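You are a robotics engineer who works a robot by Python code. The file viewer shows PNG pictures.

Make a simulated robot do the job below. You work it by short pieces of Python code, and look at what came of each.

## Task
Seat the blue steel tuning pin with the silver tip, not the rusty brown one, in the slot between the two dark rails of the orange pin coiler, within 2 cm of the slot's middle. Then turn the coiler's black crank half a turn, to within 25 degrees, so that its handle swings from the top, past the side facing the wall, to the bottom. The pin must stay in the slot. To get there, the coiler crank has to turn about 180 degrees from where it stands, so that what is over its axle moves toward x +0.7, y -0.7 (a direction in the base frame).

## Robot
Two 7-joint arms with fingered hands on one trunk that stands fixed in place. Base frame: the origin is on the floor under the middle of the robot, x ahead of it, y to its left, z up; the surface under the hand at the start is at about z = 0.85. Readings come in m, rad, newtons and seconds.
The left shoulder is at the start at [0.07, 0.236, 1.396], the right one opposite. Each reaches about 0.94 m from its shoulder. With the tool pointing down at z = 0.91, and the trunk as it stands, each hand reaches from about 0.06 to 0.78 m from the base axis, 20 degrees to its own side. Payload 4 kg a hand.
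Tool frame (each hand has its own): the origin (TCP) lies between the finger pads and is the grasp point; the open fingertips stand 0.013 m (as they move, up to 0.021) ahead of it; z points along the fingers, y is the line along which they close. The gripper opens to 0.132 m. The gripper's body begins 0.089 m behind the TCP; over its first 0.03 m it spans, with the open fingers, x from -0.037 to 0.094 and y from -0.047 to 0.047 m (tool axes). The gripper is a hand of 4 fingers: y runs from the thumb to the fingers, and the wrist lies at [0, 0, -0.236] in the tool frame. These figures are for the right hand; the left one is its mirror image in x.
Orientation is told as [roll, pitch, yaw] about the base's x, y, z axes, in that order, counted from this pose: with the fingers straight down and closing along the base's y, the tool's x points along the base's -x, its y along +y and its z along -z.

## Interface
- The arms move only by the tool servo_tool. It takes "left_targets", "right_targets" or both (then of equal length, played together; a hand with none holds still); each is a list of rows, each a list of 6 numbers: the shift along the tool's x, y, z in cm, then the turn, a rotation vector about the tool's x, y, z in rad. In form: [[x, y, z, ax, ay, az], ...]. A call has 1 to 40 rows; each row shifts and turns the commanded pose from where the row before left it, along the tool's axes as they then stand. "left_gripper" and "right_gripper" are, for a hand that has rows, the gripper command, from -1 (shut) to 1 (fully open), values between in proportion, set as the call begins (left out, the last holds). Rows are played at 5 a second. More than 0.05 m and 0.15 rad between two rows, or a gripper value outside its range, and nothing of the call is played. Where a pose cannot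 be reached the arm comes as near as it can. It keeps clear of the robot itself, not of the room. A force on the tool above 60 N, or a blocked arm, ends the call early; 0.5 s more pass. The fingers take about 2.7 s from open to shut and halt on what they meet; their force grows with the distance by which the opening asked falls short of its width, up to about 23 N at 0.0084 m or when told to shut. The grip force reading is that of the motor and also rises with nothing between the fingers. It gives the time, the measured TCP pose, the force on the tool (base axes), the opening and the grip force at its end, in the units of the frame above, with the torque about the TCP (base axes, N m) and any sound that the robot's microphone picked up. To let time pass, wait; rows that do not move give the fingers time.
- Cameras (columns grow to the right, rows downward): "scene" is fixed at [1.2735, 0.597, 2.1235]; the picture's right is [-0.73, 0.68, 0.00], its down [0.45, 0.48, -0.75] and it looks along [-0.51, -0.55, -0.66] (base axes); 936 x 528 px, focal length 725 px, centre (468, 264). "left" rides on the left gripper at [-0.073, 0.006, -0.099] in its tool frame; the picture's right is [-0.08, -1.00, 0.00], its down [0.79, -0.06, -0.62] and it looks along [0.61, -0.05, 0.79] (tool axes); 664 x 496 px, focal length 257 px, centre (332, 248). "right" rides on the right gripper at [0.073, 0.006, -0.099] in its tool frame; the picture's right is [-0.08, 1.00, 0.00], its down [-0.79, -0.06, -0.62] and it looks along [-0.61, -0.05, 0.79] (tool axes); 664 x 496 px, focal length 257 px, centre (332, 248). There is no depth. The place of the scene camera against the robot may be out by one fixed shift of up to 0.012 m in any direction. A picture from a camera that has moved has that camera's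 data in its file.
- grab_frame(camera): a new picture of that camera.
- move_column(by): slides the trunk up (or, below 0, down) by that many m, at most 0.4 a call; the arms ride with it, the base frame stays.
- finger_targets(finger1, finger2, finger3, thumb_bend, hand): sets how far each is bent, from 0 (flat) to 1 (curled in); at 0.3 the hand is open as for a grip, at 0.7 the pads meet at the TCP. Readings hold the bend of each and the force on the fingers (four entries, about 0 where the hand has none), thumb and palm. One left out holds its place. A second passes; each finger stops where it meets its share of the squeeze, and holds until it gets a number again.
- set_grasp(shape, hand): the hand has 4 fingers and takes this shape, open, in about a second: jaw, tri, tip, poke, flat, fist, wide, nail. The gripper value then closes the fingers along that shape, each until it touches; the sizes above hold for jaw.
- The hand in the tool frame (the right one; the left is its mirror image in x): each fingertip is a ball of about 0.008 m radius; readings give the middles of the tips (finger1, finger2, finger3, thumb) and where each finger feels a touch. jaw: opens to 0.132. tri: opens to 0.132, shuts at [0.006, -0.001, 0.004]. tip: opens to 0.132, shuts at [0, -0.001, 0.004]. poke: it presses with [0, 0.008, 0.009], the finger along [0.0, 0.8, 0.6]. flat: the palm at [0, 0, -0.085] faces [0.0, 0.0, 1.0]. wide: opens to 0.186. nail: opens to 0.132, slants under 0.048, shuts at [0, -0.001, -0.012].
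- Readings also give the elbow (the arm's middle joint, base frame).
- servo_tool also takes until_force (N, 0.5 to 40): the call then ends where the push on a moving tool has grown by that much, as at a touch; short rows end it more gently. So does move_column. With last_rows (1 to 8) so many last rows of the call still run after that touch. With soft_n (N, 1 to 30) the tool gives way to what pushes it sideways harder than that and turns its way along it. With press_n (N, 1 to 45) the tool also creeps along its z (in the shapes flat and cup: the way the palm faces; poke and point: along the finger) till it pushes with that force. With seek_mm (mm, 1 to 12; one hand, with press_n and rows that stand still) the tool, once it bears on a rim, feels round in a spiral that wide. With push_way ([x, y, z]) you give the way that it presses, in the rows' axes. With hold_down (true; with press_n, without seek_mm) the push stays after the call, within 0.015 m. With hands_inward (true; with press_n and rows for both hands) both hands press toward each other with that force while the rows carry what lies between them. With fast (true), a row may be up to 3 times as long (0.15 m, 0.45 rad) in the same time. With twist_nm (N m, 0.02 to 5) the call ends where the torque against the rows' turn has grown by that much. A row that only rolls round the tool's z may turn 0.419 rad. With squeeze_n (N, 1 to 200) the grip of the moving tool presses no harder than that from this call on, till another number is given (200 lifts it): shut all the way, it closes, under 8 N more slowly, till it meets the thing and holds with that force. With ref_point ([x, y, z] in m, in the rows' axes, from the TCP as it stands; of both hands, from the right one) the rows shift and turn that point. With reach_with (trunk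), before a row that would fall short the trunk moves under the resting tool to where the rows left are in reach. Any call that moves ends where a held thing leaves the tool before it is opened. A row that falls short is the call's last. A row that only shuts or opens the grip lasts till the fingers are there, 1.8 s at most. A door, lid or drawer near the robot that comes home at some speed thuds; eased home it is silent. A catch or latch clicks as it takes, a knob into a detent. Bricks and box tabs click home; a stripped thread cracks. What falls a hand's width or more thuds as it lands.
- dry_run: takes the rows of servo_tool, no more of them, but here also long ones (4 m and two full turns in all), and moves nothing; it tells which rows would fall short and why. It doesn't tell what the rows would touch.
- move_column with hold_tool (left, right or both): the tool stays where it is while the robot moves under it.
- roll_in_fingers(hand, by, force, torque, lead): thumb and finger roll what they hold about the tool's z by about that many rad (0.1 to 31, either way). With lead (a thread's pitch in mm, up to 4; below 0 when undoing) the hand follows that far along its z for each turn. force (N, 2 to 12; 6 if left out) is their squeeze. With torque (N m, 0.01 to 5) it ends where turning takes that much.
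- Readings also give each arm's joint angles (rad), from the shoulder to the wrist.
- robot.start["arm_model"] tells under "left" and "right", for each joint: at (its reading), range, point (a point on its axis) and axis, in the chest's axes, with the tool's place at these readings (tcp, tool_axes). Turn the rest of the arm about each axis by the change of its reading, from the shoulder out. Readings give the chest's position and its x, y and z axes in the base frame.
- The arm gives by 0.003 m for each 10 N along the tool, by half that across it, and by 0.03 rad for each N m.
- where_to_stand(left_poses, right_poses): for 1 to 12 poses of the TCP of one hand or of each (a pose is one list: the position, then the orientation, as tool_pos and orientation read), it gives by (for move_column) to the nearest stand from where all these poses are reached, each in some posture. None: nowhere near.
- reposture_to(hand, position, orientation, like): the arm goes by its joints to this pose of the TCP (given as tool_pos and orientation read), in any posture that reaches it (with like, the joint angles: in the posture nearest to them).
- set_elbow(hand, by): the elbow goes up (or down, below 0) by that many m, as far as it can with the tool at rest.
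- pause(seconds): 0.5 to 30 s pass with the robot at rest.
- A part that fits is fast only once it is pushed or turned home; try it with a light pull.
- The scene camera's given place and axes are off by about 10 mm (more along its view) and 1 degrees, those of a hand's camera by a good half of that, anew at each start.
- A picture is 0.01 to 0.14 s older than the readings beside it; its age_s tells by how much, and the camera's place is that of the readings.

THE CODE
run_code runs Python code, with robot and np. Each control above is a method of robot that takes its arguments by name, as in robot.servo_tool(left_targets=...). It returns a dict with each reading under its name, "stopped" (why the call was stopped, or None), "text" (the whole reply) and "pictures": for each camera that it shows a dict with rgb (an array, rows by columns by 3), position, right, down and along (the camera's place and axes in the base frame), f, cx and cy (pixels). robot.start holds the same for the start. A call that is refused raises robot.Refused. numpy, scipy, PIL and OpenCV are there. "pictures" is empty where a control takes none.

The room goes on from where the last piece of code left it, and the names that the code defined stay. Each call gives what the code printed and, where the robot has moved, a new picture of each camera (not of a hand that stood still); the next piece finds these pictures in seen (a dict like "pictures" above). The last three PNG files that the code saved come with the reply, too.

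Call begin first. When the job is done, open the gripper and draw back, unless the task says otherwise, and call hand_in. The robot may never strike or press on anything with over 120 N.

Request:
begin()

```text
The code runs in /workdir/runs/start0.
t: 0.0
left_tool_pos: [0.4109, -0.0207, 1.3761]
left_orientation: [0.002, 0.002, 0.0]
left_wrist_force: [-0.1, 0.0, -0.2]
left_wrist_torque: [-0.01, -0.03, -0.01]
left_width: 0.1316
left_grasp_force: 0.0
left_shape: jaw
left_bend: [0.3, 0.3, 0.3, 0.3]
left_finger forces: [0.0, 0.0, 0.0, 0.1, 0.1, 0.0]
left_fingertips: [[-0.0228, 0.0734, 0.0055], [-0.0001, 0.0738, 0.005], [0.0227, 0.074, 0.0052], [0.0003, -0.076, 0.0043]]
left_joint angles: [2.571, 0.14, -1.854, 1.74, -1.257, 0.951, -1.529]
left_elbow: [0.2654, 0.2559, 1.6817]
right_tool_pos: [0.4141, -0.4772, 1.2904]
right_orientation: [0.002, 0.001, 0.001]
right_wrist_force: [-0.3, -0.5, 0.1]
right_wrist_torque: [-0.01, -0.01, 0.02]
right_width: 0.1317
right_grasp_force: 0.0
right_shape: jaw
right_bend: [0.3, 0.3, 0.3, 0.3]
right_finger forces: [0.0, 0.0, 0.0, 0.0, 0.1, 0.0]
right_fingertips: [[0.0238, 0.075, 0.0047], [0.0004, 0.0741, 0.0052], [-0.0232, 0.074, 0.006], [-0.0002, -0.0749, 0.004]]
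right_joint angles: [-0.061, 2.283, 0.108, 1.897, -1.326, 0.674, 0.476]
right_elbow: [0.1137, -0.4937, 1.6228]
trunk travel left (down, up): [-0.875, 0.065]
chest position: [0.0053, -0.0024, 1.3959]
chest axes: [[1.0, 0.0, -0.0026], [0.0, 1.0, 0.0017], [0.0026, -0.0017, 1.0]]
at 0 s; pictures: scene, right, left
```

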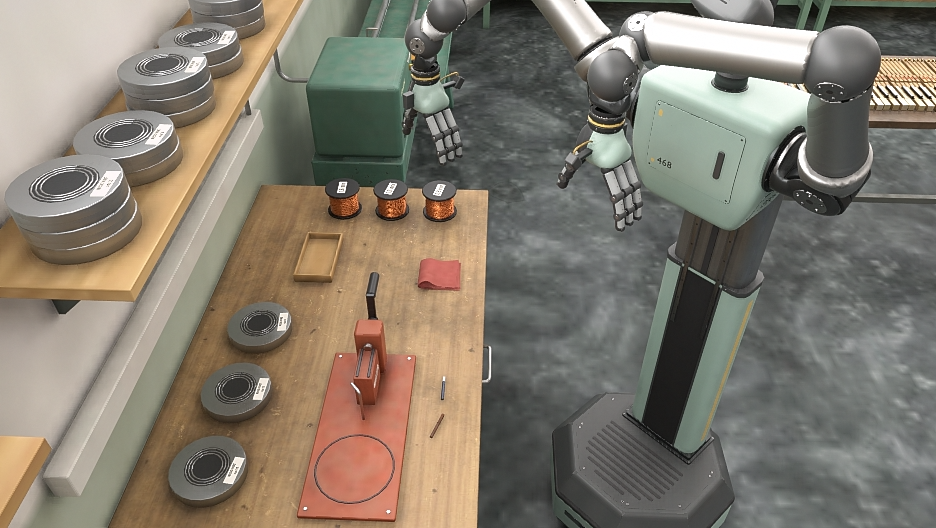

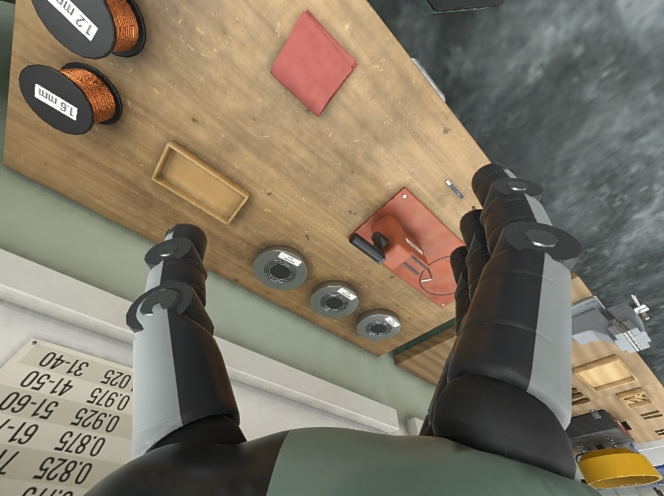

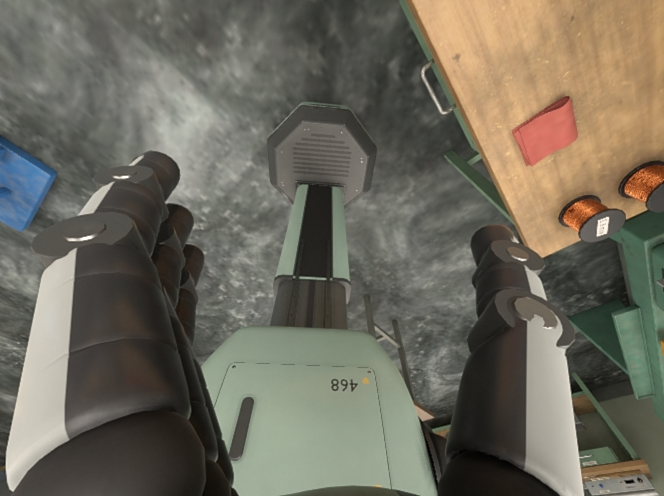

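```python
import numpy as np, cv2
from PIL import Image
from scipy.spatial.transform import Rotation as Rot
S=robot.start
print(S.keys())
for k,p in S['pictures'].items():
    print(k,{a:(np.round(b,4) if a!='rgb' else b.shape) for a,b in p.items()})
print(S['arm_model'])
def crop(p,box,s,name):
    im=Image.fromarray(p['rgb'] if isinstance(p,dict) else p).crop(box)
    im=im.resize((im.width*s,im.height*s),Image.BICUBIC); im.save(name)
def ray(p,u,v):
    d=np.array(p['along'])+np.array(p['right'])*(u-p['cx'])/p['f']+np.array(p['down'])*(v-p['cy'])/p['f']
    return np.array(p['position']),d/np.linalg.norm(d)
def onz(p,u,v,z):
    o,d=ray(p,u,v); return o+d*(z-o[2])/d[2]
def proj(p,X):
    d=np.array(X)-np.array(p['position']); zz=d@np.array(p['along'])
    return np.array([p['cx']+p['f']*(d@np.array(p['right']))/zz,p['cy']+p['f']*(d@np.array(p['down']))/zz])
def tri(obs):
    A=np.zeros((3,3));b=np.zeros(3)
    for p,u,v in obs:
        o,d=ray(p,u,v);M=np.eye(3)-np.outer(d,d);A+=M;b+=M@o
    X=np.linalg.solve(A,b)
    return X,[np.round(proj(p,X)-[u,v],1) for p,u,v in obs]
P0=S['pictures']
crop(P0['scene'],(290,255,480,455),5,'a.png')
crop(P0['right'],(335,160,485,310),6,'b.png')
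for n,uv in dict(pinA=(444,377),pinB=(443,400),r1=(442,414),r2=(431,438),c1=(336,353),c2=(416,355),c3=(395,521),c4=(297,517),t1=(488,190),t2=(477,527),t3=(262,185)).items():
    print(n,onz(P0['scene'],*uv,0.85))
```

```text
dict_keys(['stopped', 'text', 't', 'left_tool_pos', 'left_orientation', 'left_wrist_force', 'left_wrist_torque', 'left_width', 'left_grasp_force', 'left_shape', 'left_bend', 'left_finger forces', 'left_fingertips', 'left_joint angles', 'left_elbow', 'right_tool_pos', 'right_orientation', 'right_wrist_force', 'right_wrist_torque', 'right_width', 'right_grasp_force', 'right_shape', 'right_bend', 'right_finger forces', 'right_fingertips', 'right_joint angles', 'right_elbow', 'trunk travel left (down, up)', 'chest position', 'chest axes', 'pictures', 'arm_model'])
scene {'position': array([1.2735, 0.597 , 2.1235]), 'right': array([-0.7348,  0.6783,  0.    ]), 'down': array([ 0.446 ,  0.4831, -0.7535]), 'along': array([-0.511 , -0.5536, -0.6575]), 'f': np.float64(725.3), 'cx': np.float64(468.0), 'cy': np.float64(264.0), 'age_s': np.float64(0.084), 'rgb': (528, 936, 3)}
right {'position': array([ 0.3399, -0.4718,  1.3903]), 'right': array([0.0778, 0.997 , 0.0013]), 'down': array([ 0.7849, -0.062 ,  0.6165]), 'along': array([ 0.6147, -0.047 , -0.7874]), 'f': np.float64(256.9), 'cx': np.float64(332.0), 'cy': np.float64(248.0), 'age_s': np.float64(0.077), 'rgb': (496, 664, 3)}
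left {'position': array([ 0.4848, -0.0164,  1.4753]), 'right': array([ 0.0762, -0.9971, -0.0012]), 'down': array([-0.7841, -0.0607,  0.6176]), 'along': array([-0.6159, -0.0461, -0.7865]), 'f': np.float64(256.9), 'cx': np.float64(332.0), 'cy': np.float64(248.0), 'age_s': np.float64(0.086), 'rgb': (496, 664, 3)}
{'left': {'at': [2.57157, 0.13963, -1.85319, 1.74079, -1.25699, 0.9519, -1.52908], 'range': [[-1.15192, 2.96706], [-0.40143, 2.56563], [-2.56563, 2.56563], [0.03491, 2.51327], [-1.46608, 1.46608], [-2.00713, 2.00713], [-3.00197, 3.00197]], 'point': [[0.0664, 0.1646, 0.0002], [0.0664, 0.2378, 0.0001], [0.1219, 0.2525, 0.087], [0.261, 0.2568, 0.2889], [0.3385, -0.0132, 0.2652], [0.4026, -0.016, 0.2199], [0.4028, -0.0161, 0.1649]], 'axis': [[0.0, -1.0, 0.0017], [-0.8432, 0.0009, 0.5376], [-0.5323, -0.1405, -0.8348], [0.789, 0.275, -0.5494], [-0.5766, 0.0224, -0.8168], [0.0416, 0.9991, -0.002], [-0.0038, 0.0022, 1.0]], 'slides': [False, False, False, False, False, False, False], 'tcp': [0.4035, -0.0165, -0.0165], 'tool_axes': [[-1.0, -0.0001, -0.0038], [-0.0001, 1.0, -0.0022], [0.0038, -0.0022, -1.0]]}, 'right': {'at': [-0.06039, 2.28359, 0.10908, 1.89647, -1.32558, 0.6744, 0.47578], 'range': [[-1.15192, 2.96706], [-0.40143, 2.56563], [-2.56563, 2.56563], [0.03491, 2.51327], [-1.46608, 1.46608], [-2.00713, 2.00713], [-3.00197, 3.00197]], 'point': [[0.0664, -0.1599, 0.0007], [0.0664, -0.2332, 0.0008], [0.0704, -0.3119, 0.069], [0.1108, -0.4934, 0.2288], [0.3833, -0.4285, 0.1964], [0.406, -0.4722, 0.1353], [0.4063, -0.4723, 0.0803]], 'axis': [[0.0, -1.0, 0.0017], [-0.9983, 0.0001, 0.0578], [0.0378, -0.7555, 0.6541], [-0.0651, 0.6513, 0.756], [0.3548, -0.693, 0.6276], [0.889, 0.4579, 0.0031], [0.0047, -0.0023, -1.0]], 'slides': [False, False, False, False, False, False, False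], 'tcp': [0.4071, -0.4727, -0.101], 'tool_axes': [[-1.0, 0.0, -0.0047], [0.0, 1.0, -0.0023], [0.0047, -0.0023, -1.0]]}}
pinA [ 0.5878521  -0.22600602  0.85      ]
pinB [ 0.63252539 -0.17845442  0.85      ]
r1 [ 0.65905342 -0.15145089  0.85      ]
r2 [ 0.71668007 -0.120532    0.85      ]
c1 [ 0.72579243 -0.45202235  0.85      ]
c2 [ 0.59214199 -0.32017505  0.85      ]
c3 [ 0.88916024 -0.02383093  0.85      ]
c4 [ 1.0214033 -0.1571392  0.85     ]
t1 [ 0.00845959 -0.6843133   0.85      ]
t2 [0.7831134 0.0907241 0.85     ]
t3 [ 0.49695498 -1.17100713  0.85      ]
at 0 s; pictures: a.png, b.png
```

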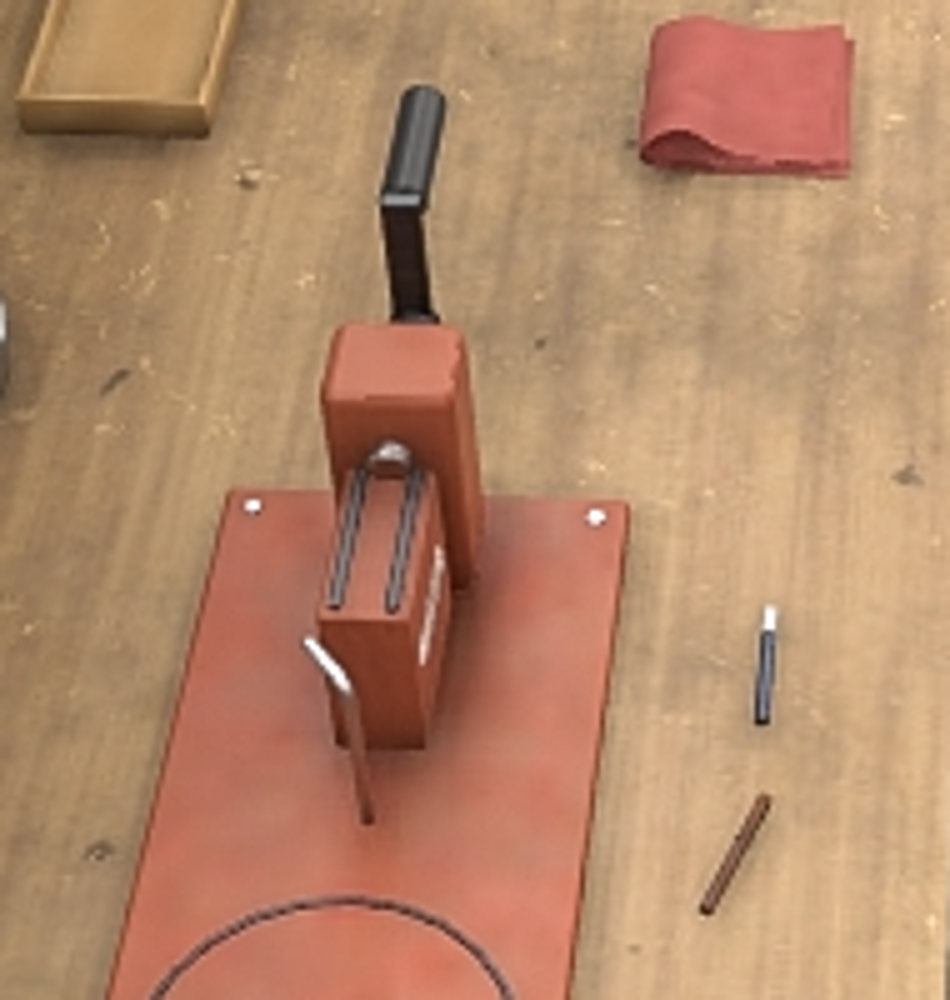

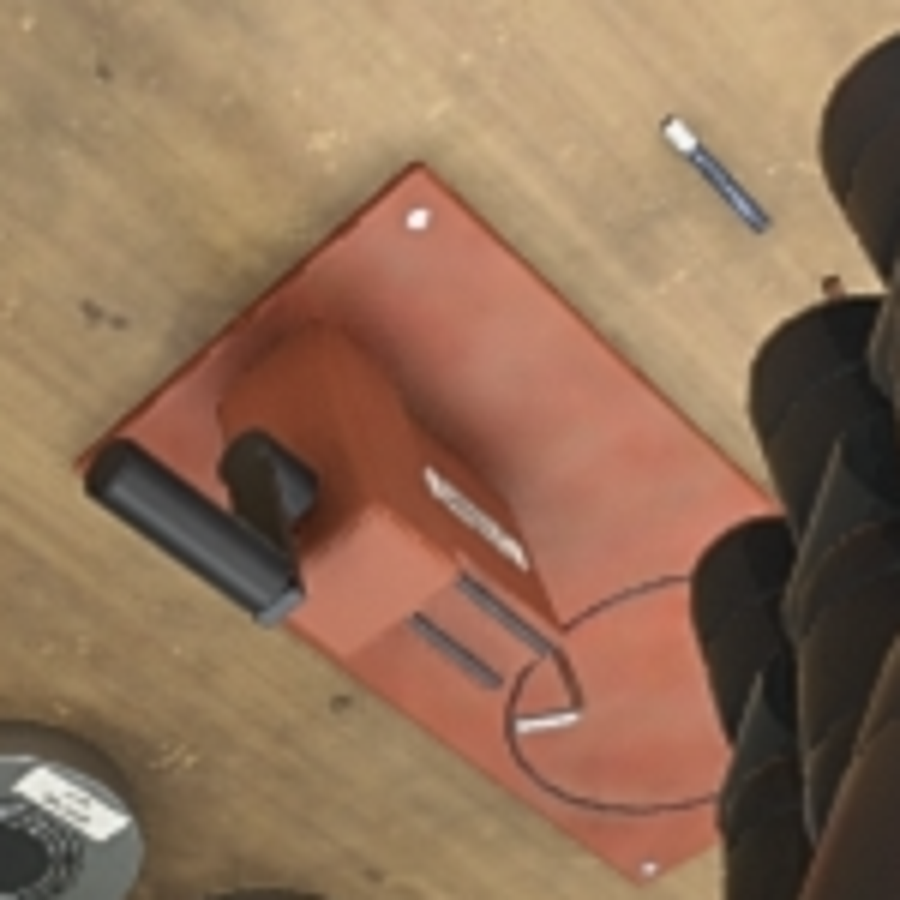

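```python
sc=lambda x,y:(P0['scene'],290+x/5,255+y/5)
rc=lambda x,y:(P0['right'],335+x/6,160+y/6)
for n,(a,b) in dict(tip=((770,607),(670,120)),end=((762,722),(765,228)),screw=((596,517),(418,217)),hend=((425,95),(110,460)),ctop=((403,200),(278,605)),railW=((334,605),(497,685)),railR=((393,608),(550,652)),hook=((310,640),(518,727)),corner=((628,503),(418,163)),cornerW=((230,490),(78,467)),rust=((765,798),(830,283))).items():
    print(n,*tri([sc(*a),rc(*b)]))
print(S['text'])
```

```text
tip [ 0.58870412 -0.23206952  0.84769336] [array([-2.,  0.]), array([ 1.7, -1.6])]
end [ 0.63545783 -0.1859643   0.84795265] [array([-2.7, -0. ]), array([ 2.1, -1.8])]
screw [ 0.61650768 -0.32308289  0.85562706] [array([-2.3, -0.3]), array([ 1.7, -1.7])]
hend [ 0.59942163 -0.45110026  1.0245999 ] [array([-1.9, -0.7]), array([ 1.9, -1.9])]
ctop [ 0.65246939 -0.39976615  1.03000432] [array([-3. , -1.1]), array([ 2.7, -2.6])]
railW [ 0.77550319 -0.29617764  0.94652949] [array([-3.1, -0.9]), array([ 2.1, -1.9])]
railR [ 0.7587532  -0.27783149  0.94686396] [array([-3.2, -0.8]), array([ 2.2, -2. ])]
hook [ 0.79568983 -0.28573573  0.95001485] [array([-3.4, -1. ]), array([ 2.3, -2.1])]
corner [ 0.59711683 -0.32368716  0.84985787] [array([-2.2, -0.2]), array([ 1.7, -1.7])]
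cornerW [ 0.72765593 -0.45672034  0.8502274 ] [array([-1.9, -0.7]), array([ 1.2, -1.3])]
rust [ 0.66185909 -0.15431651  0.84795591] [array([-2.9, -0. ]), array([ 2.2, -1.8])]
t: 0.0
left_tool_pos: [0.4109, -0.0207, 1.3761]
left_orientation: [0.002, 0.002, 0.0]
left_wrist_force: [-0.1, 0.0, -0.2]
left_wrist_torque: [-0.01, -0.03, -0.01]
left_width: 0.1316
left_grasp_force: 0.0
left_shape: jaw
left_bend: [0.3, 0.3, 0.3, 0.3]
left_finger forces: [0.0, 0.0, 0.0, 0.1, 0.1, 0.0]
left_fingertips: [[-0.0228, 0.0734, 0.0055], [-0.0001, 0.0738, 0.005], [0.0227, 0.074, 0.0052], [0.0003, -0.076, 0.0043]]
left_joint angles: [2.571, 0.14, -1.854, 1.74, -1.257, 0.951, -1.529]
left_elbow: [0.2654, 0.2559, 1.6817]
right_tool_pos: [0.4141, -0.4772, 1.2904]
right_orientation: [0.002, 0.001, 0.001]
right_wrist_force: [-0.3, -0.5, 0.1]
right_wrist_torque: [-0.01, -0.01, 0.02]
right_width: 0.1317
right_grasp_force: 0.0
right_shape: jaw
right_bend: [0.3, 0.3, 0.3, 0.3]
right_finger forces: [0.0, 0.0, 0.0, 0.0, 0.1, 0.0]
right_fingertips: [[0.0238, 0.075, 0.0047], [0.0004, 0.0741, 0.0052], [-0.0232, 0.074, 0.006], [-0.0002, -0.0749, 0.004]]
right_joint angles: [-0.061, 2.283, 0.108, 1.897, -1.326, 0.674, 0.476]
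right_elbow: [0.1137, -0.4937, 1.6228]
trunk travel left (down, up): [-0.875, 0.065]
chest position: [0.0053, -0.0024, 1.3959]
chest axes: [[1.0, 0.0, -0.0026], [0.0, 1.0, 0.0017], [0.0026, -0.0017, 1.0]]
at 0 s; pictures: none, as the robot has not moved
```

```python
R0=np.diag([-1.,1,-1])
def RM(o): return Rot.from_euler('xyz',o).as_matrix()@R0
def ORI(R): return Rot.from_matrix(R@R0.T).as_euler('xyz')
U=np.array([1,1,0])/2**.5; W=np.array([1,-1,0])/2**.5; Z=np.array([0,0,1.])
def uw(X): return np.array([X@U,X@W,X[2]])
def xyz(u,w,z): return u*U+w*W+z*Z
last=dict(S)
def upd(r):
    global last
    last.update(r); return r
def pose(h='right'): return np.array(last[h+'_tool_pos']),RM(last[h+'_orientation'])
def rows_path(wps,h='right',step=0.03,astep=0.1,start=None):
    p,R=start if start else pose(h); rows=[]
    for (p1,R1) in wps:
        p1=np.array(p1,float)
        rv=Rot.from_matrix(R.T@R1).as_rotvec()
        n=max(1,int(np.ceil(np.linalg.norm(p1-p)/step)),int(np.ceil(np.linalg.norm(rv)/astep)))
        d=(p1-p)/n
        for i in range(n):
            rows.append(list(R.T@d*100)+list(rv/n))
            R=R@Rot.from_rotvec(rv/n).as_matrix()
        p=p1
    return [[float(x) for x in r] for r in rows]
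def show(r,h='right'):
    print('t',r['t'],'stopped',r['stopped'])
    for k in ['tool_pos','orientation','wrist_force','wrist_torque','width','grasp_force','finger forces','fingertips','joint angles','elbow']:
        print(' ',k,r.get(h+'_'+k))
    print('  uwz',np.round(uw(np.array(r[h+'_tool_pos'])),4),'chest',r.get('chest position'))
    for l in r['text'].split('\n'):
        if not l.startswith(('left_','right_','t:','chest','trunk')): print('  >',l)
def go(p,o,h='right',step=0.03,astep=0.1,quiet=False,**kw):
    R=RM(o) if np.ndim(o)==1 else o
    rows=rows_path([(p,R)],h,step,astep)
    while rows:
        r=upd(robot.servo_tool(**{h+'_targets':rows[:40]},**kw)); rows=rows[40:]
        if r['stopped']: break
    if not quiet: show(r,h)
    return r
y45=[0,0,np.pi/4]
poses=[[0.612,-0.209,0.855]+y45,[0.745,-0.31,0.95]+y45,[0.745,-0.31,1.06]+y45,list(xyz(0.13,0.745,1.03))+y45,list(xyz(0.13,0.82,0.95))+y45,list(xyz(0.13,0.745,0.875))+y45]
poses=[[float(a) for a in p] for p in poses]
print(robot.where_to_stand(right_poses=poses))
for p in poses:
    print(p,robot.dry_run(right_targets=rows_path([(p[:3],RM(p[3:]))]))['text'])
# shelf edge for several assumed heights
for z in (1.2,1.3,1.4,1.5):
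    print(z,uw(onz(P0['scene'],132,292,z)),uw(onz(P0['scene'],298,0,z)),uw(onz(P0['scene'],0,232,z)))
print(uw(onz(P0['scene'],262,185,0.85)))
```

```text
{'stopped': None, 'text': 'by: None', 'by': None, 'pictures': {}}
[0.612, -0.209, 0.855, 0.0, 0.0, 0.7853981633974483] right hand would fall short: row 13, 14, 15, 16, 17, 18, 19 (row 13: joint 1, 2 at its end (1 is at the shoulder); short by 0.003 m and 0.0 rad; another posture of the arm reaches the last pose; with reach_with the robot looks for a place from which the rows are in reach)
right fingertips at the last pose, as now bent (base frame): [[0.542, -0.173, 0.851], [0.559, -0.156, 0.851], [0.575, -0.14, 0.851], [0.664, -0.262, 0.853]]
[0.745, -0.31, 0.95, 0.0, 0.0, 0.7853981633974483] right hand would fall short: row 12, 13, 14, 15, 16, 17 (row 12: joint 1, 2 at its end (1 is at the shoulder); short by 0.028 m and 0.035 rad; another posture of the arm reaches the last pose; with reach_with the robot looks for a place from which the rows are in reach)
right fingertips at the last pose, as now bent (base frame): [[0.676, -0.274, 0.947], [0.692, -0.257, 0.946], [0.708, -0.241, 0.946], [0.797, -0.363, 0.948]]
[0.745, -0.31, 1.06, 0.0, 0.0, 0.7853981633974483] right hand would fall short: row 11, 12, 13, 14, 15 (row 11: joint 1, 2 at its end (1 is at the shoulder); short by 0.018 m and 0.035 rad; another posture of the arm reaches the last pose; with reach_with the robot looks for a place from which the rows are in reach)
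right fingertips at the last pose, as now bent (base frame): [[0.675, -0.273, 1.056], [0.691, -0.257, 1.056], [0.708, -0.241, 1.056], [0.797, -0.362, 1.057]]
[0.618718433538229, -0.43487067042972666, 1.03, 0.0, 0.0, 0.7853981633974483] every row is in reach
right fingertips at the last pose, as now bent (base frame): [[0.549, -0.398, 1.026], [0.565, -0.382, 1.026], [0.581, -0.366, 1.026], [0.67, -0.487, 1.028]]
[0.67175144212722, -0.48790367901871773, 0.95, 0.0, 0.0, 0.7853981633974483] right hand would fall short: row 12, 13, 14, 15 (row 12: joint 1, 2 at its end (1 is at the shoulder); short by 0.007 m and 0.017 rad; another posture of the arm reaches the last pose; with reach_with the robot looks for a place from which the rows are in reach)
right fingertips at the last pose, as now bent (base frame): [[0.602, -0.451, 0.946], [0.618, -0.435, 0.946], [0.634, -0.419, 0.946], [0.724, -0.54, 0.948]]
[0.618718433538229, -0.43487067042972666, 0.875, 0.0, 0.0, 0.7853981633974483] right hand would fall short: row 13, 14, 15, 16 (row 13: joint 1, 2 at its end (1 is at the shoulder); short by 0.019 m and 0.035 rad; another posture of the arm reaches the last pose; with reach_with the robot looks for a place from which the rows are in reach)
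right fingertips at the last pose, as now bent (base frame): [[0.549, -0.398, 0.871], [0.565, -0.382, 0.871], [0.582, -0.366, 0.871], [0.671, -0.488, 0.872]]
1.2 [0.36911196 1.1401276  1.2       ] [-1.04505569  1.13832109  1.2       ] [0.20425697 1.47843912 1.2       ]
1.3 [0.47236385 1.06846871 1.3       ] [-0.78867248  1.06685781  1.3       ] [0.32535997 1.3701466  1.3       ]
1.4 [0.57561575 0.99680982 1.4       ] [-0.53228927  0.99539454  1.4       ] [0.44646298 1.26185409 1.4       ]
1.5 [0.67886765 0.92515093 1.5       ] [-0.27590606  0.92393126  1.5       ] [0.56756599 1.15356157 1.5       ]
[-0.47662685  1.17942732  0.85      ]
at 0 s; pictures: scene
```

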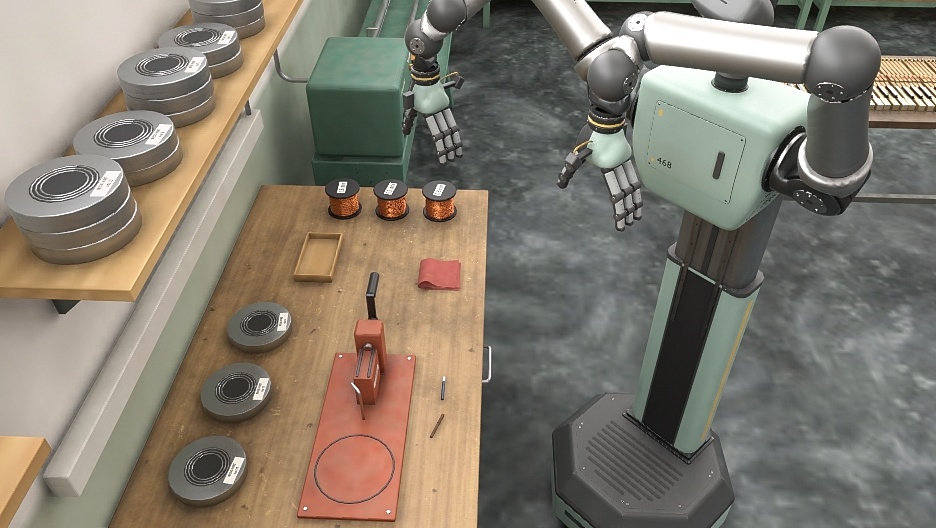

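```python
from scipy.optimize import least_squares
AM=S['arm_model']
def fk(q,h='right',chest=None,full=False):
    m=AM[h]; R=np.eye(3); t=np.zeros(3); pts=[]
    for i in range(7):
        a=np.array(m['axis'][i]);a=a/np.linalg.norm(a);p=np.array(m['point'][i])
        pts.append(R@p+t)
        Ri=Rot.from_rotvec(a*(q[i]-m['at'][i])).as_matrix()
        t=R@(p-Ri@p)+t; R=R@Ri
    C=np.array(last['chest position'] if chest is None else chest); CA=np.array(S['chest axes']).T
    P=C+CA@(R@np.array(m['tcp'])+t); RR=CA@R@np.array(m['tool_axes']).T
    if full: return P,RR,[C+CA@x for x in pts]
    return P,RR
print(fk(S['right_joint angles']))
def ik(p,R,q0,h='right',chest=None,marg=0.05,reg=0.002):
    rg=np.array(AM[h]['range']);lo=rg[:,0]+marg;hi=rg[:,1]-marg
    q0=np.clip(q0,lo+1e-4,hi-1e-4)
    def f(q):
        P,RR=fk(q,h,chest)
        return np.r_[P-p,0.3*Rot.from_matrix(RR@R.T).as_rotvec(),reg*(q-q0)]
    s=least_squares(f,q0,bounds=(lo,hi),max_nfev=60)
    return s.x,np.linalg.norm(s.fun[:6])
rng=np.random.default_rng(0)
for i,p in enumerate(poses):
    print(i,robot.where_to_stand(right_poses=[p])['text'])
rg=np.array(AM['right']['range'])
for dz in (0,-0.1,-0.2):
    ch=np.array(S['chest position'])+[0,0,dz]
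    print('dz',dz)
    for i,p in enumerate(poses):
        for q0 in ([1.5,0.5,0,1,0,0,0],[2.0,0.5,1.5,1,0,0,0]):
            q,e=ik(np.array(p[:3]),RM(p[3:]),np.array(q0),chest=ch)
            print(i,np.round(q,2),round(e,4),np.round(fk(q,chest=ch,full=True)[2][3],2))
```

```text
(array([ 0.41163495, -0.47515071,  1.29231936]), array([[-1.00001406e+00,  8.14688286e-04,  2.19322458e-04],
       [ 8.29793337e-04,  1.00000358e+00, -5.93227740e-04],
       [-2.19811787e-04, -5.93043364e-04, -1.00001831e+00]]))
0 by: -0.2
1 by: None
2 by: None
3 by: -0.1
4 by: -0.2
5 by: -0.2
dz 0
0 [ 1.    0.35 -1.11  0.83 -1.35 -0.54 -0.5 ] 0.0 [ 0.36 -0.33  1.23]
0 [ 1.54 -0.33  2.52  1.11  0.66  0.35  1.39] 0.0 [ 0.41 -0.14  1.36]
1 [ 1.44  0.13 -2.52  0.32 -0.91  0.8  -0.21] 0.0239 [ 0.41 -0.26  1.33]
1 [1.45 0.08 2.52 0.34 0.92 0.77 1.58] 0.0249 [ 0.41 -0.28  1.33]
2 [ 1.63  0.14 -2.52  0.39 -1.11  0.86 -0.33] 0.0157 [ 0.42 -0.26  1.39]
2 [1.64 0.08 2.52 0.42 1.09 0.87 1.65] 0.0151 [ 0.42 -0.28  1.4 ]
3 [ 1.55  0.78 -1.73  1.01 -1.42  0.08 -0.55] 0.0001 [ 0.34 -0.46  1.39]
3 [1.92 0.08 2.52 1.25 0.7  0.6  0.92] 0.0 [ 0.4  -0.28  1.49]
4 [ 1.42  0.4  -2.52  0.31 -0.93  0.85 -0.5 ] 0.0041 [ 0.39 -0.35  1.32]
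4 [1.45 0.36 2.52 0.38 0.98 0.74 1.32] 0.0079 [ 0.39 -0.37  1.33]
5 [ 1.06  0.57 -1.    0.5  -1.31 -0.43 -1.04] 0.0001 [ 0.35 -0.4   1.26]
5 [1.51 0.14 2.52 0.89 0.73 0.48 1.08] 0.0001 [ 0.41 -0.3   1.35]
dz -0.1
0 [ 1.32  0.48 -1.52  1.14 -1.42 -0.18 -0.14] 0.0 [ 0.38 -0.37  1.22]
0 [ 1.77 -0.35  2.52  1.28  0.78  0.41  1.36] 0.0117 [ 0.4  -0.13  1.34]
1 [ 1.62  0.14 -2.52  0.39 -1.1   0.85 -0.32] 0.0158 [ 0.42 -0.26  1.29]
1 [1.63 0.08 2.52 0.41 1.08 0.86 1.65] 0.0154 [ 0.42 -0.28  1.29]
2 [ 1.81  0.15 -2.52  0.46 -1.28  0.9  -0.43] 0.0205 [ 0.41 -0.27  1.35]
2 [1.82 0.07 2.52 0.49 1.22 0.94 1.72] 0.0186 [ 0.41 -0.28  1.36]
3 [ 1.9   0.75 -2.1   1.11 -1.42  0.35 -0.47] 0.0001 [ 0.33 -0.45  1.37]
3 [2.13 0.07 2.52 1.33 0.69 0.76 0.89] 0.0 [ 0.38 -0.28  1.46]
4 [ 1.68  0.47 -2.52  0.53 -1.11  0.8  -0.57] 0.0003 [ 0.39 -0.38  1.31]
4 [1.74 0.3  2.52 0.67 0.94 0.84 1.18] 0.0003 [ 0.4  -0.36  1.33]
5 [ 1.34  0.75 -1.47  0.88 -1.42 -0.09 -0.67] 0.0001 [ 0.34 -0.45  1.24]
5 [1.79 0.09 2.52 1.16 0.71 0.54 0.96] 0.0 [ 0.41 -0.29  1.35]
dz -0.2
0 [ 1.63  0.51 -1.77  1.32 -1.42  0.1   0.02] 0.0 [ 0.39 -0.38  1.21]
0 [ 1.98 -0.35  2.52  1.37  0.9   0.53  1.36] 0.0197 [ 0.39 -0.13  1.3 ]
1 [ 1.79  0.14 -2.52  0.45 -1.26  0.9  -0.42] 0.0195 [ 0.42 -0.27  1.25]
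1 [1.8  0.07 2.52 0.48 1.21 0.94 1.71] 0.0178 [ 0.41 -0.28  1.25]
2 [ 1.97  0.15 -2.52  0.5  -1.42  0.93 -0.51] 0.0363 [ 0.4  -0.27  1.31]
2 [1.99 0.06 2.52 0.55 1.33 1.01 1.78] 0.0333 [ 0.4  -0.27  1.32]
3 [ 2.18  0.63 -2.41  1.08 -1.42  0.63 -0.49] 0.0001 [ 0.33 -0.42  1.35]
3 [2.3  0.08 2.52 1.3  0.74 0.95 0.92] 0.0 [ 0.35 -0.28  1.41]
4 [ 1.81  0.43 -2.52  0.44 -1.38  0.85 -0.79] 0.0042 [ 0.39 -0.36  1.25]
4 [1.94 0.29 2.52 0.75 0.99 0.98 1.18] 0.0003 [ 0.39 -0.35  1.29]
5 [ 1.71  0.78 -1.9   1.07 -1.42  0.2  -0.5 ] 0.0001 [ 0.34 -0.46  1.22]
5 [2.02 0.07 2.52 1.3  0.69 0.67 0.9 ] 0.0 [ 0.39 -0.28  1.32]
at 0 s; pictures: scene
```

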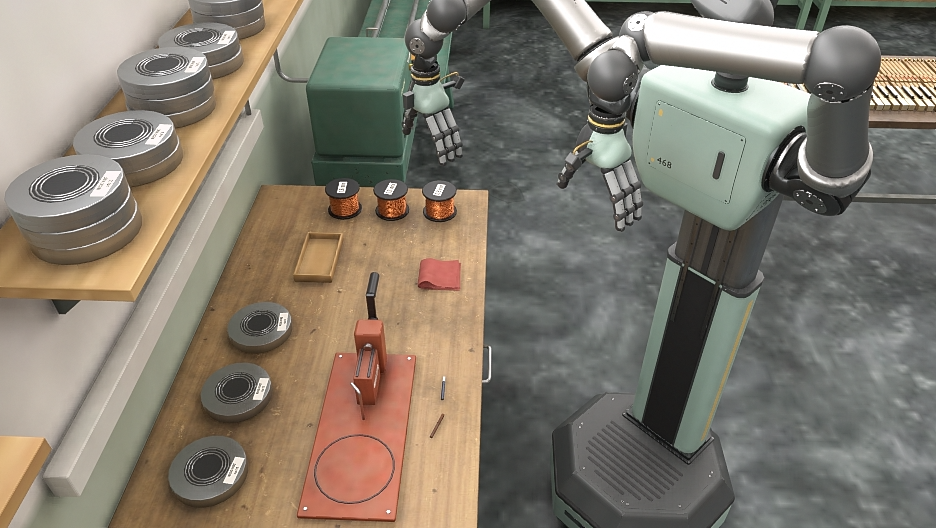

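```python
def Rt(th,ph=0,yaw=np.pi/4):
    # th: lean about u so that the wrist goes toward -w; ph: lean so that the wrist goes toward -u
    R=RM([0,0,yaw])
    a=np.cross(-Z,W); b=np.cross(-Z,U)
    return Rot.from_rotvec(a*np.radians(th)).as_matrix()@Rot.from_rotvec(b*np.radians(ph)).as_matrix()@R
print(uw(Rt(15)[:,2]),uw(Rt(0,15)[:,2]))
def ikm(p,R,q0,chest):
    best=None
    for marg in (0.4,0.3,0.2,0.1,0.03):
        q,e=ik(p,R,np.array(q0),chest=chest,marg=marg)
        if e<0.001: return q,marg
    return q,-e
for dz in (0.0,-0.08,-0.16):
    ch=np.array(S['chest position'])+[0,0,dz]
    print('dz',dz)
    for name,p,R in [('pin',[0.612,-0.209,0.86],Rt(0)),('pin up',[0.612,-0.209,1.05],Rt(0)),('slot10',[0.745,-0.31,0.96],Rt(10)),('slot15',[0.745,-0.31,0.96],Rt(15)),('slot20',[0.745,-0.31,0.96],Rt(20)),('slot15up',[0.745,-0.31,1.03],Rt(15)),('top',xyz(0.13,0.745,1.03),Rt(0)),('side',xyz(0.13,0.82,0.95),Rt(10)),('bot',xyz(0.13,0.745,0.875),Rt(0))]:
        q,m=ikm(np.array(p),R,[1.3,0.5,-1.5,1,-1.2,0,-0.3],ch)
        print(' ',name,np.round(q,2),round(m,3))
```

```text
[ 0.          0.25881905 -0.96592583] [ 0.25881905  0.         -0.96592583]
dz 0.0
  pin [ 1.34  0.36 -1.95  1.   -1.07  0.06 -0.09] 0.4
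  pin up [ 1.81  0.46 -2.13  1.39 -1.17  0.29  0.14] 0.3
  slot10 [ 1.45  0.09 -2.47  0.32 -0.97  0.61 -0.23] 0.1
  slot15 [ 1.47  0.19 -2.16  0.5  -1.07  0.22 -0.31] 0.4
  slot20 [ 1.48  0.26 -2.06  0.67 -1.07  0.   -0.27] 0.4
  slot15up [ 1.62  0.27 -2.12  0.68 -1.17  0.19 -0.29] 0.3
  top [ 1.77  0.73 -2.22  1.12 -1.17  0.35 -0.38] 0.3
  side [ 1.47  0.63 -2.    0.71 -1.07  0.16 -0.6 ] 0.4
  bot [ 1.33  0.61 -1.95  0.73 -1.07  0.23 -0.57] 0.4
dz -0.08
  pin [ 1.57  0.41 -2.1   1.23 -1.07  0.17  0.07] 0.4
  pin up [ 2.02  0.43 -2.23  1.44 -1.17  0.46  0.18] 0.3
  slot10 [ 1.62  0.19 -2.27  0.51 -1.17  0.45 -0.34] 0.3
  slot15 [ 1.65  0.27 -2.15  0.71 -1.17  0.21 -0.27] 0.3
  slot20 [ 1.65  0.32 -2.09  0.84 -1.17  0.04 -0.21] 0.3
  slot15up [ 1.77  0.29 -2.14  0.75 -1.27  0.25 -0.29] 0.2
  top [ 1.95  0.73 -2.28  1.16 -1.27  0.44 -0.39] 0.2
  side [ 1.66  0.69 -2.08  0.87 -1.17  0.19 -0.54] 0.3
  bot [ 1.52  0.72 -1.99  0.96 -1.17  0.22 -0.49] 0.3
dz -0.16
  pin [ 1.73  0.46 -2.09  1.35 -1.17  0.24  0.12] 0.3
  pin up [ 2.16  0.4  -2.23  1.41 -1.27  0.59  0.13] 0.2
  slot10 [ 1.77  0.19 -2.3   0.57 -1.27  0.52 -0.36] 0.2
  slot15 [ 1.79  0.28 -2.16  0.76 -1.27  0.28 -0.28] 0.2
  slot20 [ 1.8   0.34 -2.1   0.9  -1.27  0.1  -0.21] 0.2
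  slot15up [ 1.94  0.23 -2.34  0.78 -1.27  0.48 -0.25] 0.2
  top [ 2.11  0.67 -2.36  1.13 -1.37  0.56 -0.44] 0.1
  side [ 1.84  0.69 -2.15  0.93 -1.27  0.26 -0.54] 0.2
  bot [ 1.79  0.73 -2.23  1.12 -1.17  0.36 -0.37] 0.3
at 0 s; pictures: none, as the robot has not moved
```

```python
r=go([0.40,0.15,1.376],[0,0,0],h='left')
pt=np.array([0.47,-0.36,1.22])
q1,m=ikm(pt,Rt(0),[1.9,0.6,-2.0,1.5,-1.1,0.2,0],np.array(last['chest position']))
print(q1,m)
q0=np.array(last['right_joint angles'])
for s in np.linspace(0,1,9):
    P,RR,pts=fk(q0+(q1-q0)*s,full=True); print(np.round(uw(P),2),np.round(uw(pts[3]),2),np.round(uw(pts[5]),2),np.round(RR[:,2],2))
```

```text
t 2.5 stopped None
  tool_pos [0.3989, 0.1523, 1.3762]
  orientation [0.002, 0.002, 0.0]
  wrist_force [0.2, -0.7, 0.4]
  wrist_torque [0.02, 0.0, 0.01]
  width 0.1316
  grasp_force 0.1
  finger forces [0.1, 0.0, 0.1, 0.0, 0.0, 0.1]
  fingertips [[-0.0228, 0.0734, 0.0055], [-0.0001, 0.0738, 0.005], [0.0227, 0.074, 0.0052], [0.0003, -0.076, 0.0043]]
  joint angles [2.745, 0.541, -2.068, 2.047, -1.306, 0.944, -1.765]
  elbow [0.2036, 0.3906, 1.6801]
  uwz [0.3898 0.1744 1.3762] chest [0.0041, 0.0001, 1.3949]
  > left joints allow a turn about the tool's z of: [1.222, -4.712]
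[ 2.52599772  0.93589554 -2.42687344  1.94403006 -1.36607869  0.46575288
  0.03722452] 0.1
[-0.04  0.63  1.29] [-0.27  0.43  1.62] [-0.04  0.63  1.53] [ 0.  0. -1.]
[-0.1   0.63  1.26] [-0.34  0.42  1.57] [-0.14  0.64  1.5 ] [ 0.08  0.15 -0.99]
[-0.1   0.61  1.22] [-0.38  0.42  1.5 ] [-0.17  0.64  1.44] [ 0.13  0.32 -0.94]
[-0.05  0.59  1.17] [-0.38  0.44  1.44] [-0.15  0.65  1.38] [ 0.13  0.47 -0.87]
[0.01 0.56 1.15] [-0.35  0.47  1.4 ] [-0.09  0.64  1.35] [ 0.07  0.56 -0.83]
[0.07 0.54 1.15] [-0.3   0.51  1.4 ] [-0.02  0.63  1.34] [-0.01  0.56 -0.83]
[0.1  0.53 1.16] [-0.25  0.53  1.43] [0.04 0.61 1.37] [-0.07  0.45 -0.89]
[0.11 0.54 1.18] [-0.22  0.54  1.49] [0.07 0.6  1.41] [-0.06  0.25 -0.97]
[0.08 0.59 1.22] [-0.2   0.51  1.56] [0.08 0.59 1.46] [-0. -0. -1.]
at 2 s; pictures: scene, left
```

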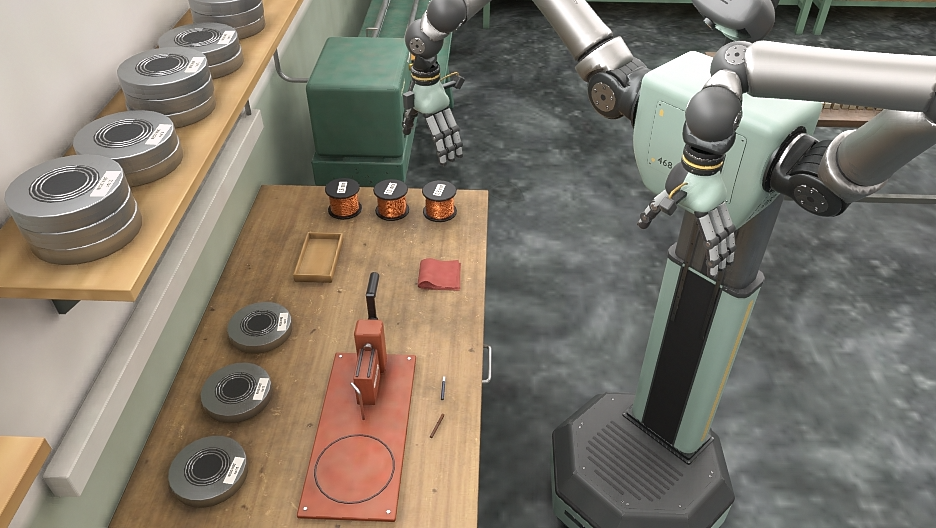

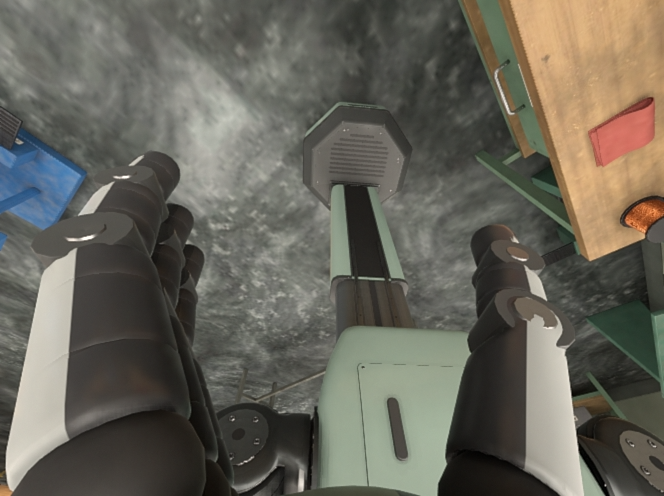

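```python
pt=np.array([0.51,-0.33,1.20])
q1,m=ikm(pt,Rt(0),[1.9,0.6,-2.0,1.5,-1.1,0.2,0],np.array(last['chest position']))
print(q1,m)
try:
    r=upd(robot.reposture_to(hand='right',position=[float(x) for x in pt],orientation=[0,0,float(np.pi/4)],like=[float(x) for x in q1])); show(r)
except robot.Refused as e: print('refused',e)
```

```text
[ 2.3141006   0.85560195 -2.2631318   1.82380359 -1.36594506  0.42310566
  0.06071437] 0.1
t 9.0 stopped None
  tool_pos [0.5104, -0.33, 1.2009]
  orientation [0.0, 0.002, 0.787]
  wrist_force [0.9, 0.1, -1.1]
  wrist_torque [-0.02, 0.0, -0.01]
  width 0.1317
  grasp_force 0.0
  finger forces [0.1, 0.0, 0.0, 0.0, 0.0, 0.0]
  fingertips [[0.0238, 0.075, 0.0047], [0.0004, 0.0741, 0.0052], [-0.0232, 0.074, 0.006], [-0.0002, -0.0749, 0.004]]
  joint angles [2.328, 0.852, -2.276, 1.845, -1.353, 0.426, 0.079]
  elbow [0.2613, -0.4832, 1.5512]
  uwz [0.1276 0.5943 1.2009] chest [0.0034, -0.0004, 1.3969]
at 9 s; pictures: scene, right
```

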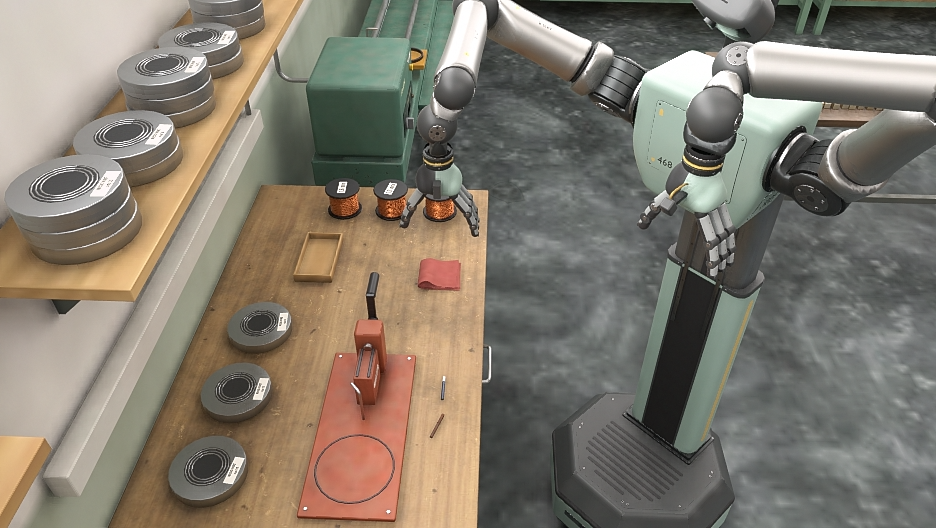

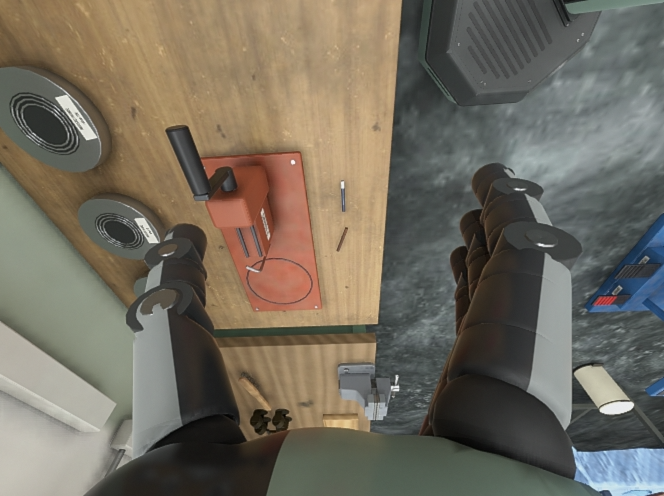

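```python
V={'v0':seen['right'],'s0':P0['scene'],'r0':P0['right']}
r=upd(robot.move_column(by=-0.07)); show(r)
r=upd(robot.set_grasp(shape='nail',hand='right')); show(r)
def snap(name,cam='right'):
    r=robot.grab_frame(camera=cam); V[name]=r['pictures'][cam]; return V[name]
r=go(xyz(0.20,0.67,1.10),Rt(0)); snap('v1')
r=go(xyz(0.30,0.72,1.07),Rt(12)); snap('v2')
crop(V['v1'],(130,20,460,300),3,'a.png')
crop(V['v2'],(180,20,510,300),3,'b.png')
```

```text
t 10.4 stopped None
  tool_pos [0.5102, -0.3303, 1.1309]
  orientation [0.0, 0.002, 0.787]
  wrist_force [0.2, -0.6, -1.0]
  wrist_torque [-0.03, 0.03, -0.03]
  width 0.1317
  grasp_force 0.1
  finger forces [0.0, 0.0, 0.0, 0.0, 0.1, 0.0]
  fingertips [[0.0238, 0.075, 0.0047], [0.0004, 0.0741, 0.0052], [-0.0232, 0.074, 0.006], [-0.0002, -0.0749, 0.004]]
  joint angles [2.342, 0.845, -2.295, 1.845, -1.342, 0.435, 0.08]
  elbow [0.2611, -0.4785, 1.4828]
  uwz [0.1272 0.5943 1.1309] chest [0.0033, -0.001, 1.3255]
t 11.3 stopped None
  tool_pos [0.5105, -0.3303, 1.1304]
  orientation [0.0, 0.002, 0.787]
  wrist_force [0.7, -0.1, 0.7]
  wrist_torque [0.03, 0.02, -0.02]
  width 0.1318
  grasp_force 0.1
  finger forces [0.0, 0.1, 0.0, 0.1, 0.0, 0.1]
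  fingertips [[0.0226, 0.1008, -0.0112], [0.0004, 0.0741, 0.0052], [-0.0237, 0.1005, -0.0113], [-0.0005, -0.0758, 0.0038]]
  joint angles [2.342, 0.845, -2.295, 1.845, -1.342, 0.435, 0.08]
  elbow [0.2611, -0.4785, 1.4828]
  uwz [0.1274 0.5945 1.1304] chest [0.0037, -0.001, 1.3255]
t 13.4 stopped None
  tool_pos [0.6158, -0.3327, 1.0986]
  orientation [0.0, 0.002, 0.787]
  wrist_force [0.3, 0.0, -0.3]
  wrist_torque [0.01, -0.03, -0.02]
  width 0.1317
  grasp_force 0.0
  finger forces [0.0, 0.1, 0.0, 0.1, 0.0, 0.1]
  fingertips [[0.0231, 0.1023, -0.0121], [0.0004, 0.0741, 0.0052], [-0.0229, 0.102, -0.0123], [-0.0005, -0.0758, 0.0038]]
  joint angles [2.131, 0.602, -2.335, 1.379, -1.244, 0.522, -0.101]
  elbow [0.3335, -0.416, 1.4688]
  uwz [0.2002 0.6707 1.0986] chest [0.004, -0.0004, 1.3278]
  > right joints allow a turn about the tool's z of: [3.142, -2.967]
t 15.4 stopped None
  tool_pos [0.7206, -0.2966, 1.0698]
  orientation [-0.207, -0.01, 0.785]
  wrist_force [-0.5, -0.2, -0.4]
  wrist_torque [-0.02, 0.0, 0.0]
  width 0.1317
  grasp_force 0.0
  finger forces [0.0, 0.0, 0.0, 0.0, 0.0, 0.0]
  fingertips [[0.0231, 0.1023, -0.0121], [0.0004, 0.0741, 0.0052], [-0.0229, 0.102, -0.0123], [-0.0005, -0.0758, 0.0038]]
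  joint angles [1.941, 0.332, -2.313, 1.005, -1.183, 0.41, -0.112]
  elbow [0.3926, -0.3226, 1.4305]
  uwz [0.2998 0.7193 1.0698] chest [0.0047, -0.0, 1.3262]
  > right joints allow a turn about the tool's z of: [3.316, -2.967]
at 15 s; pictures: scene, right, left, a.png, b.png
```

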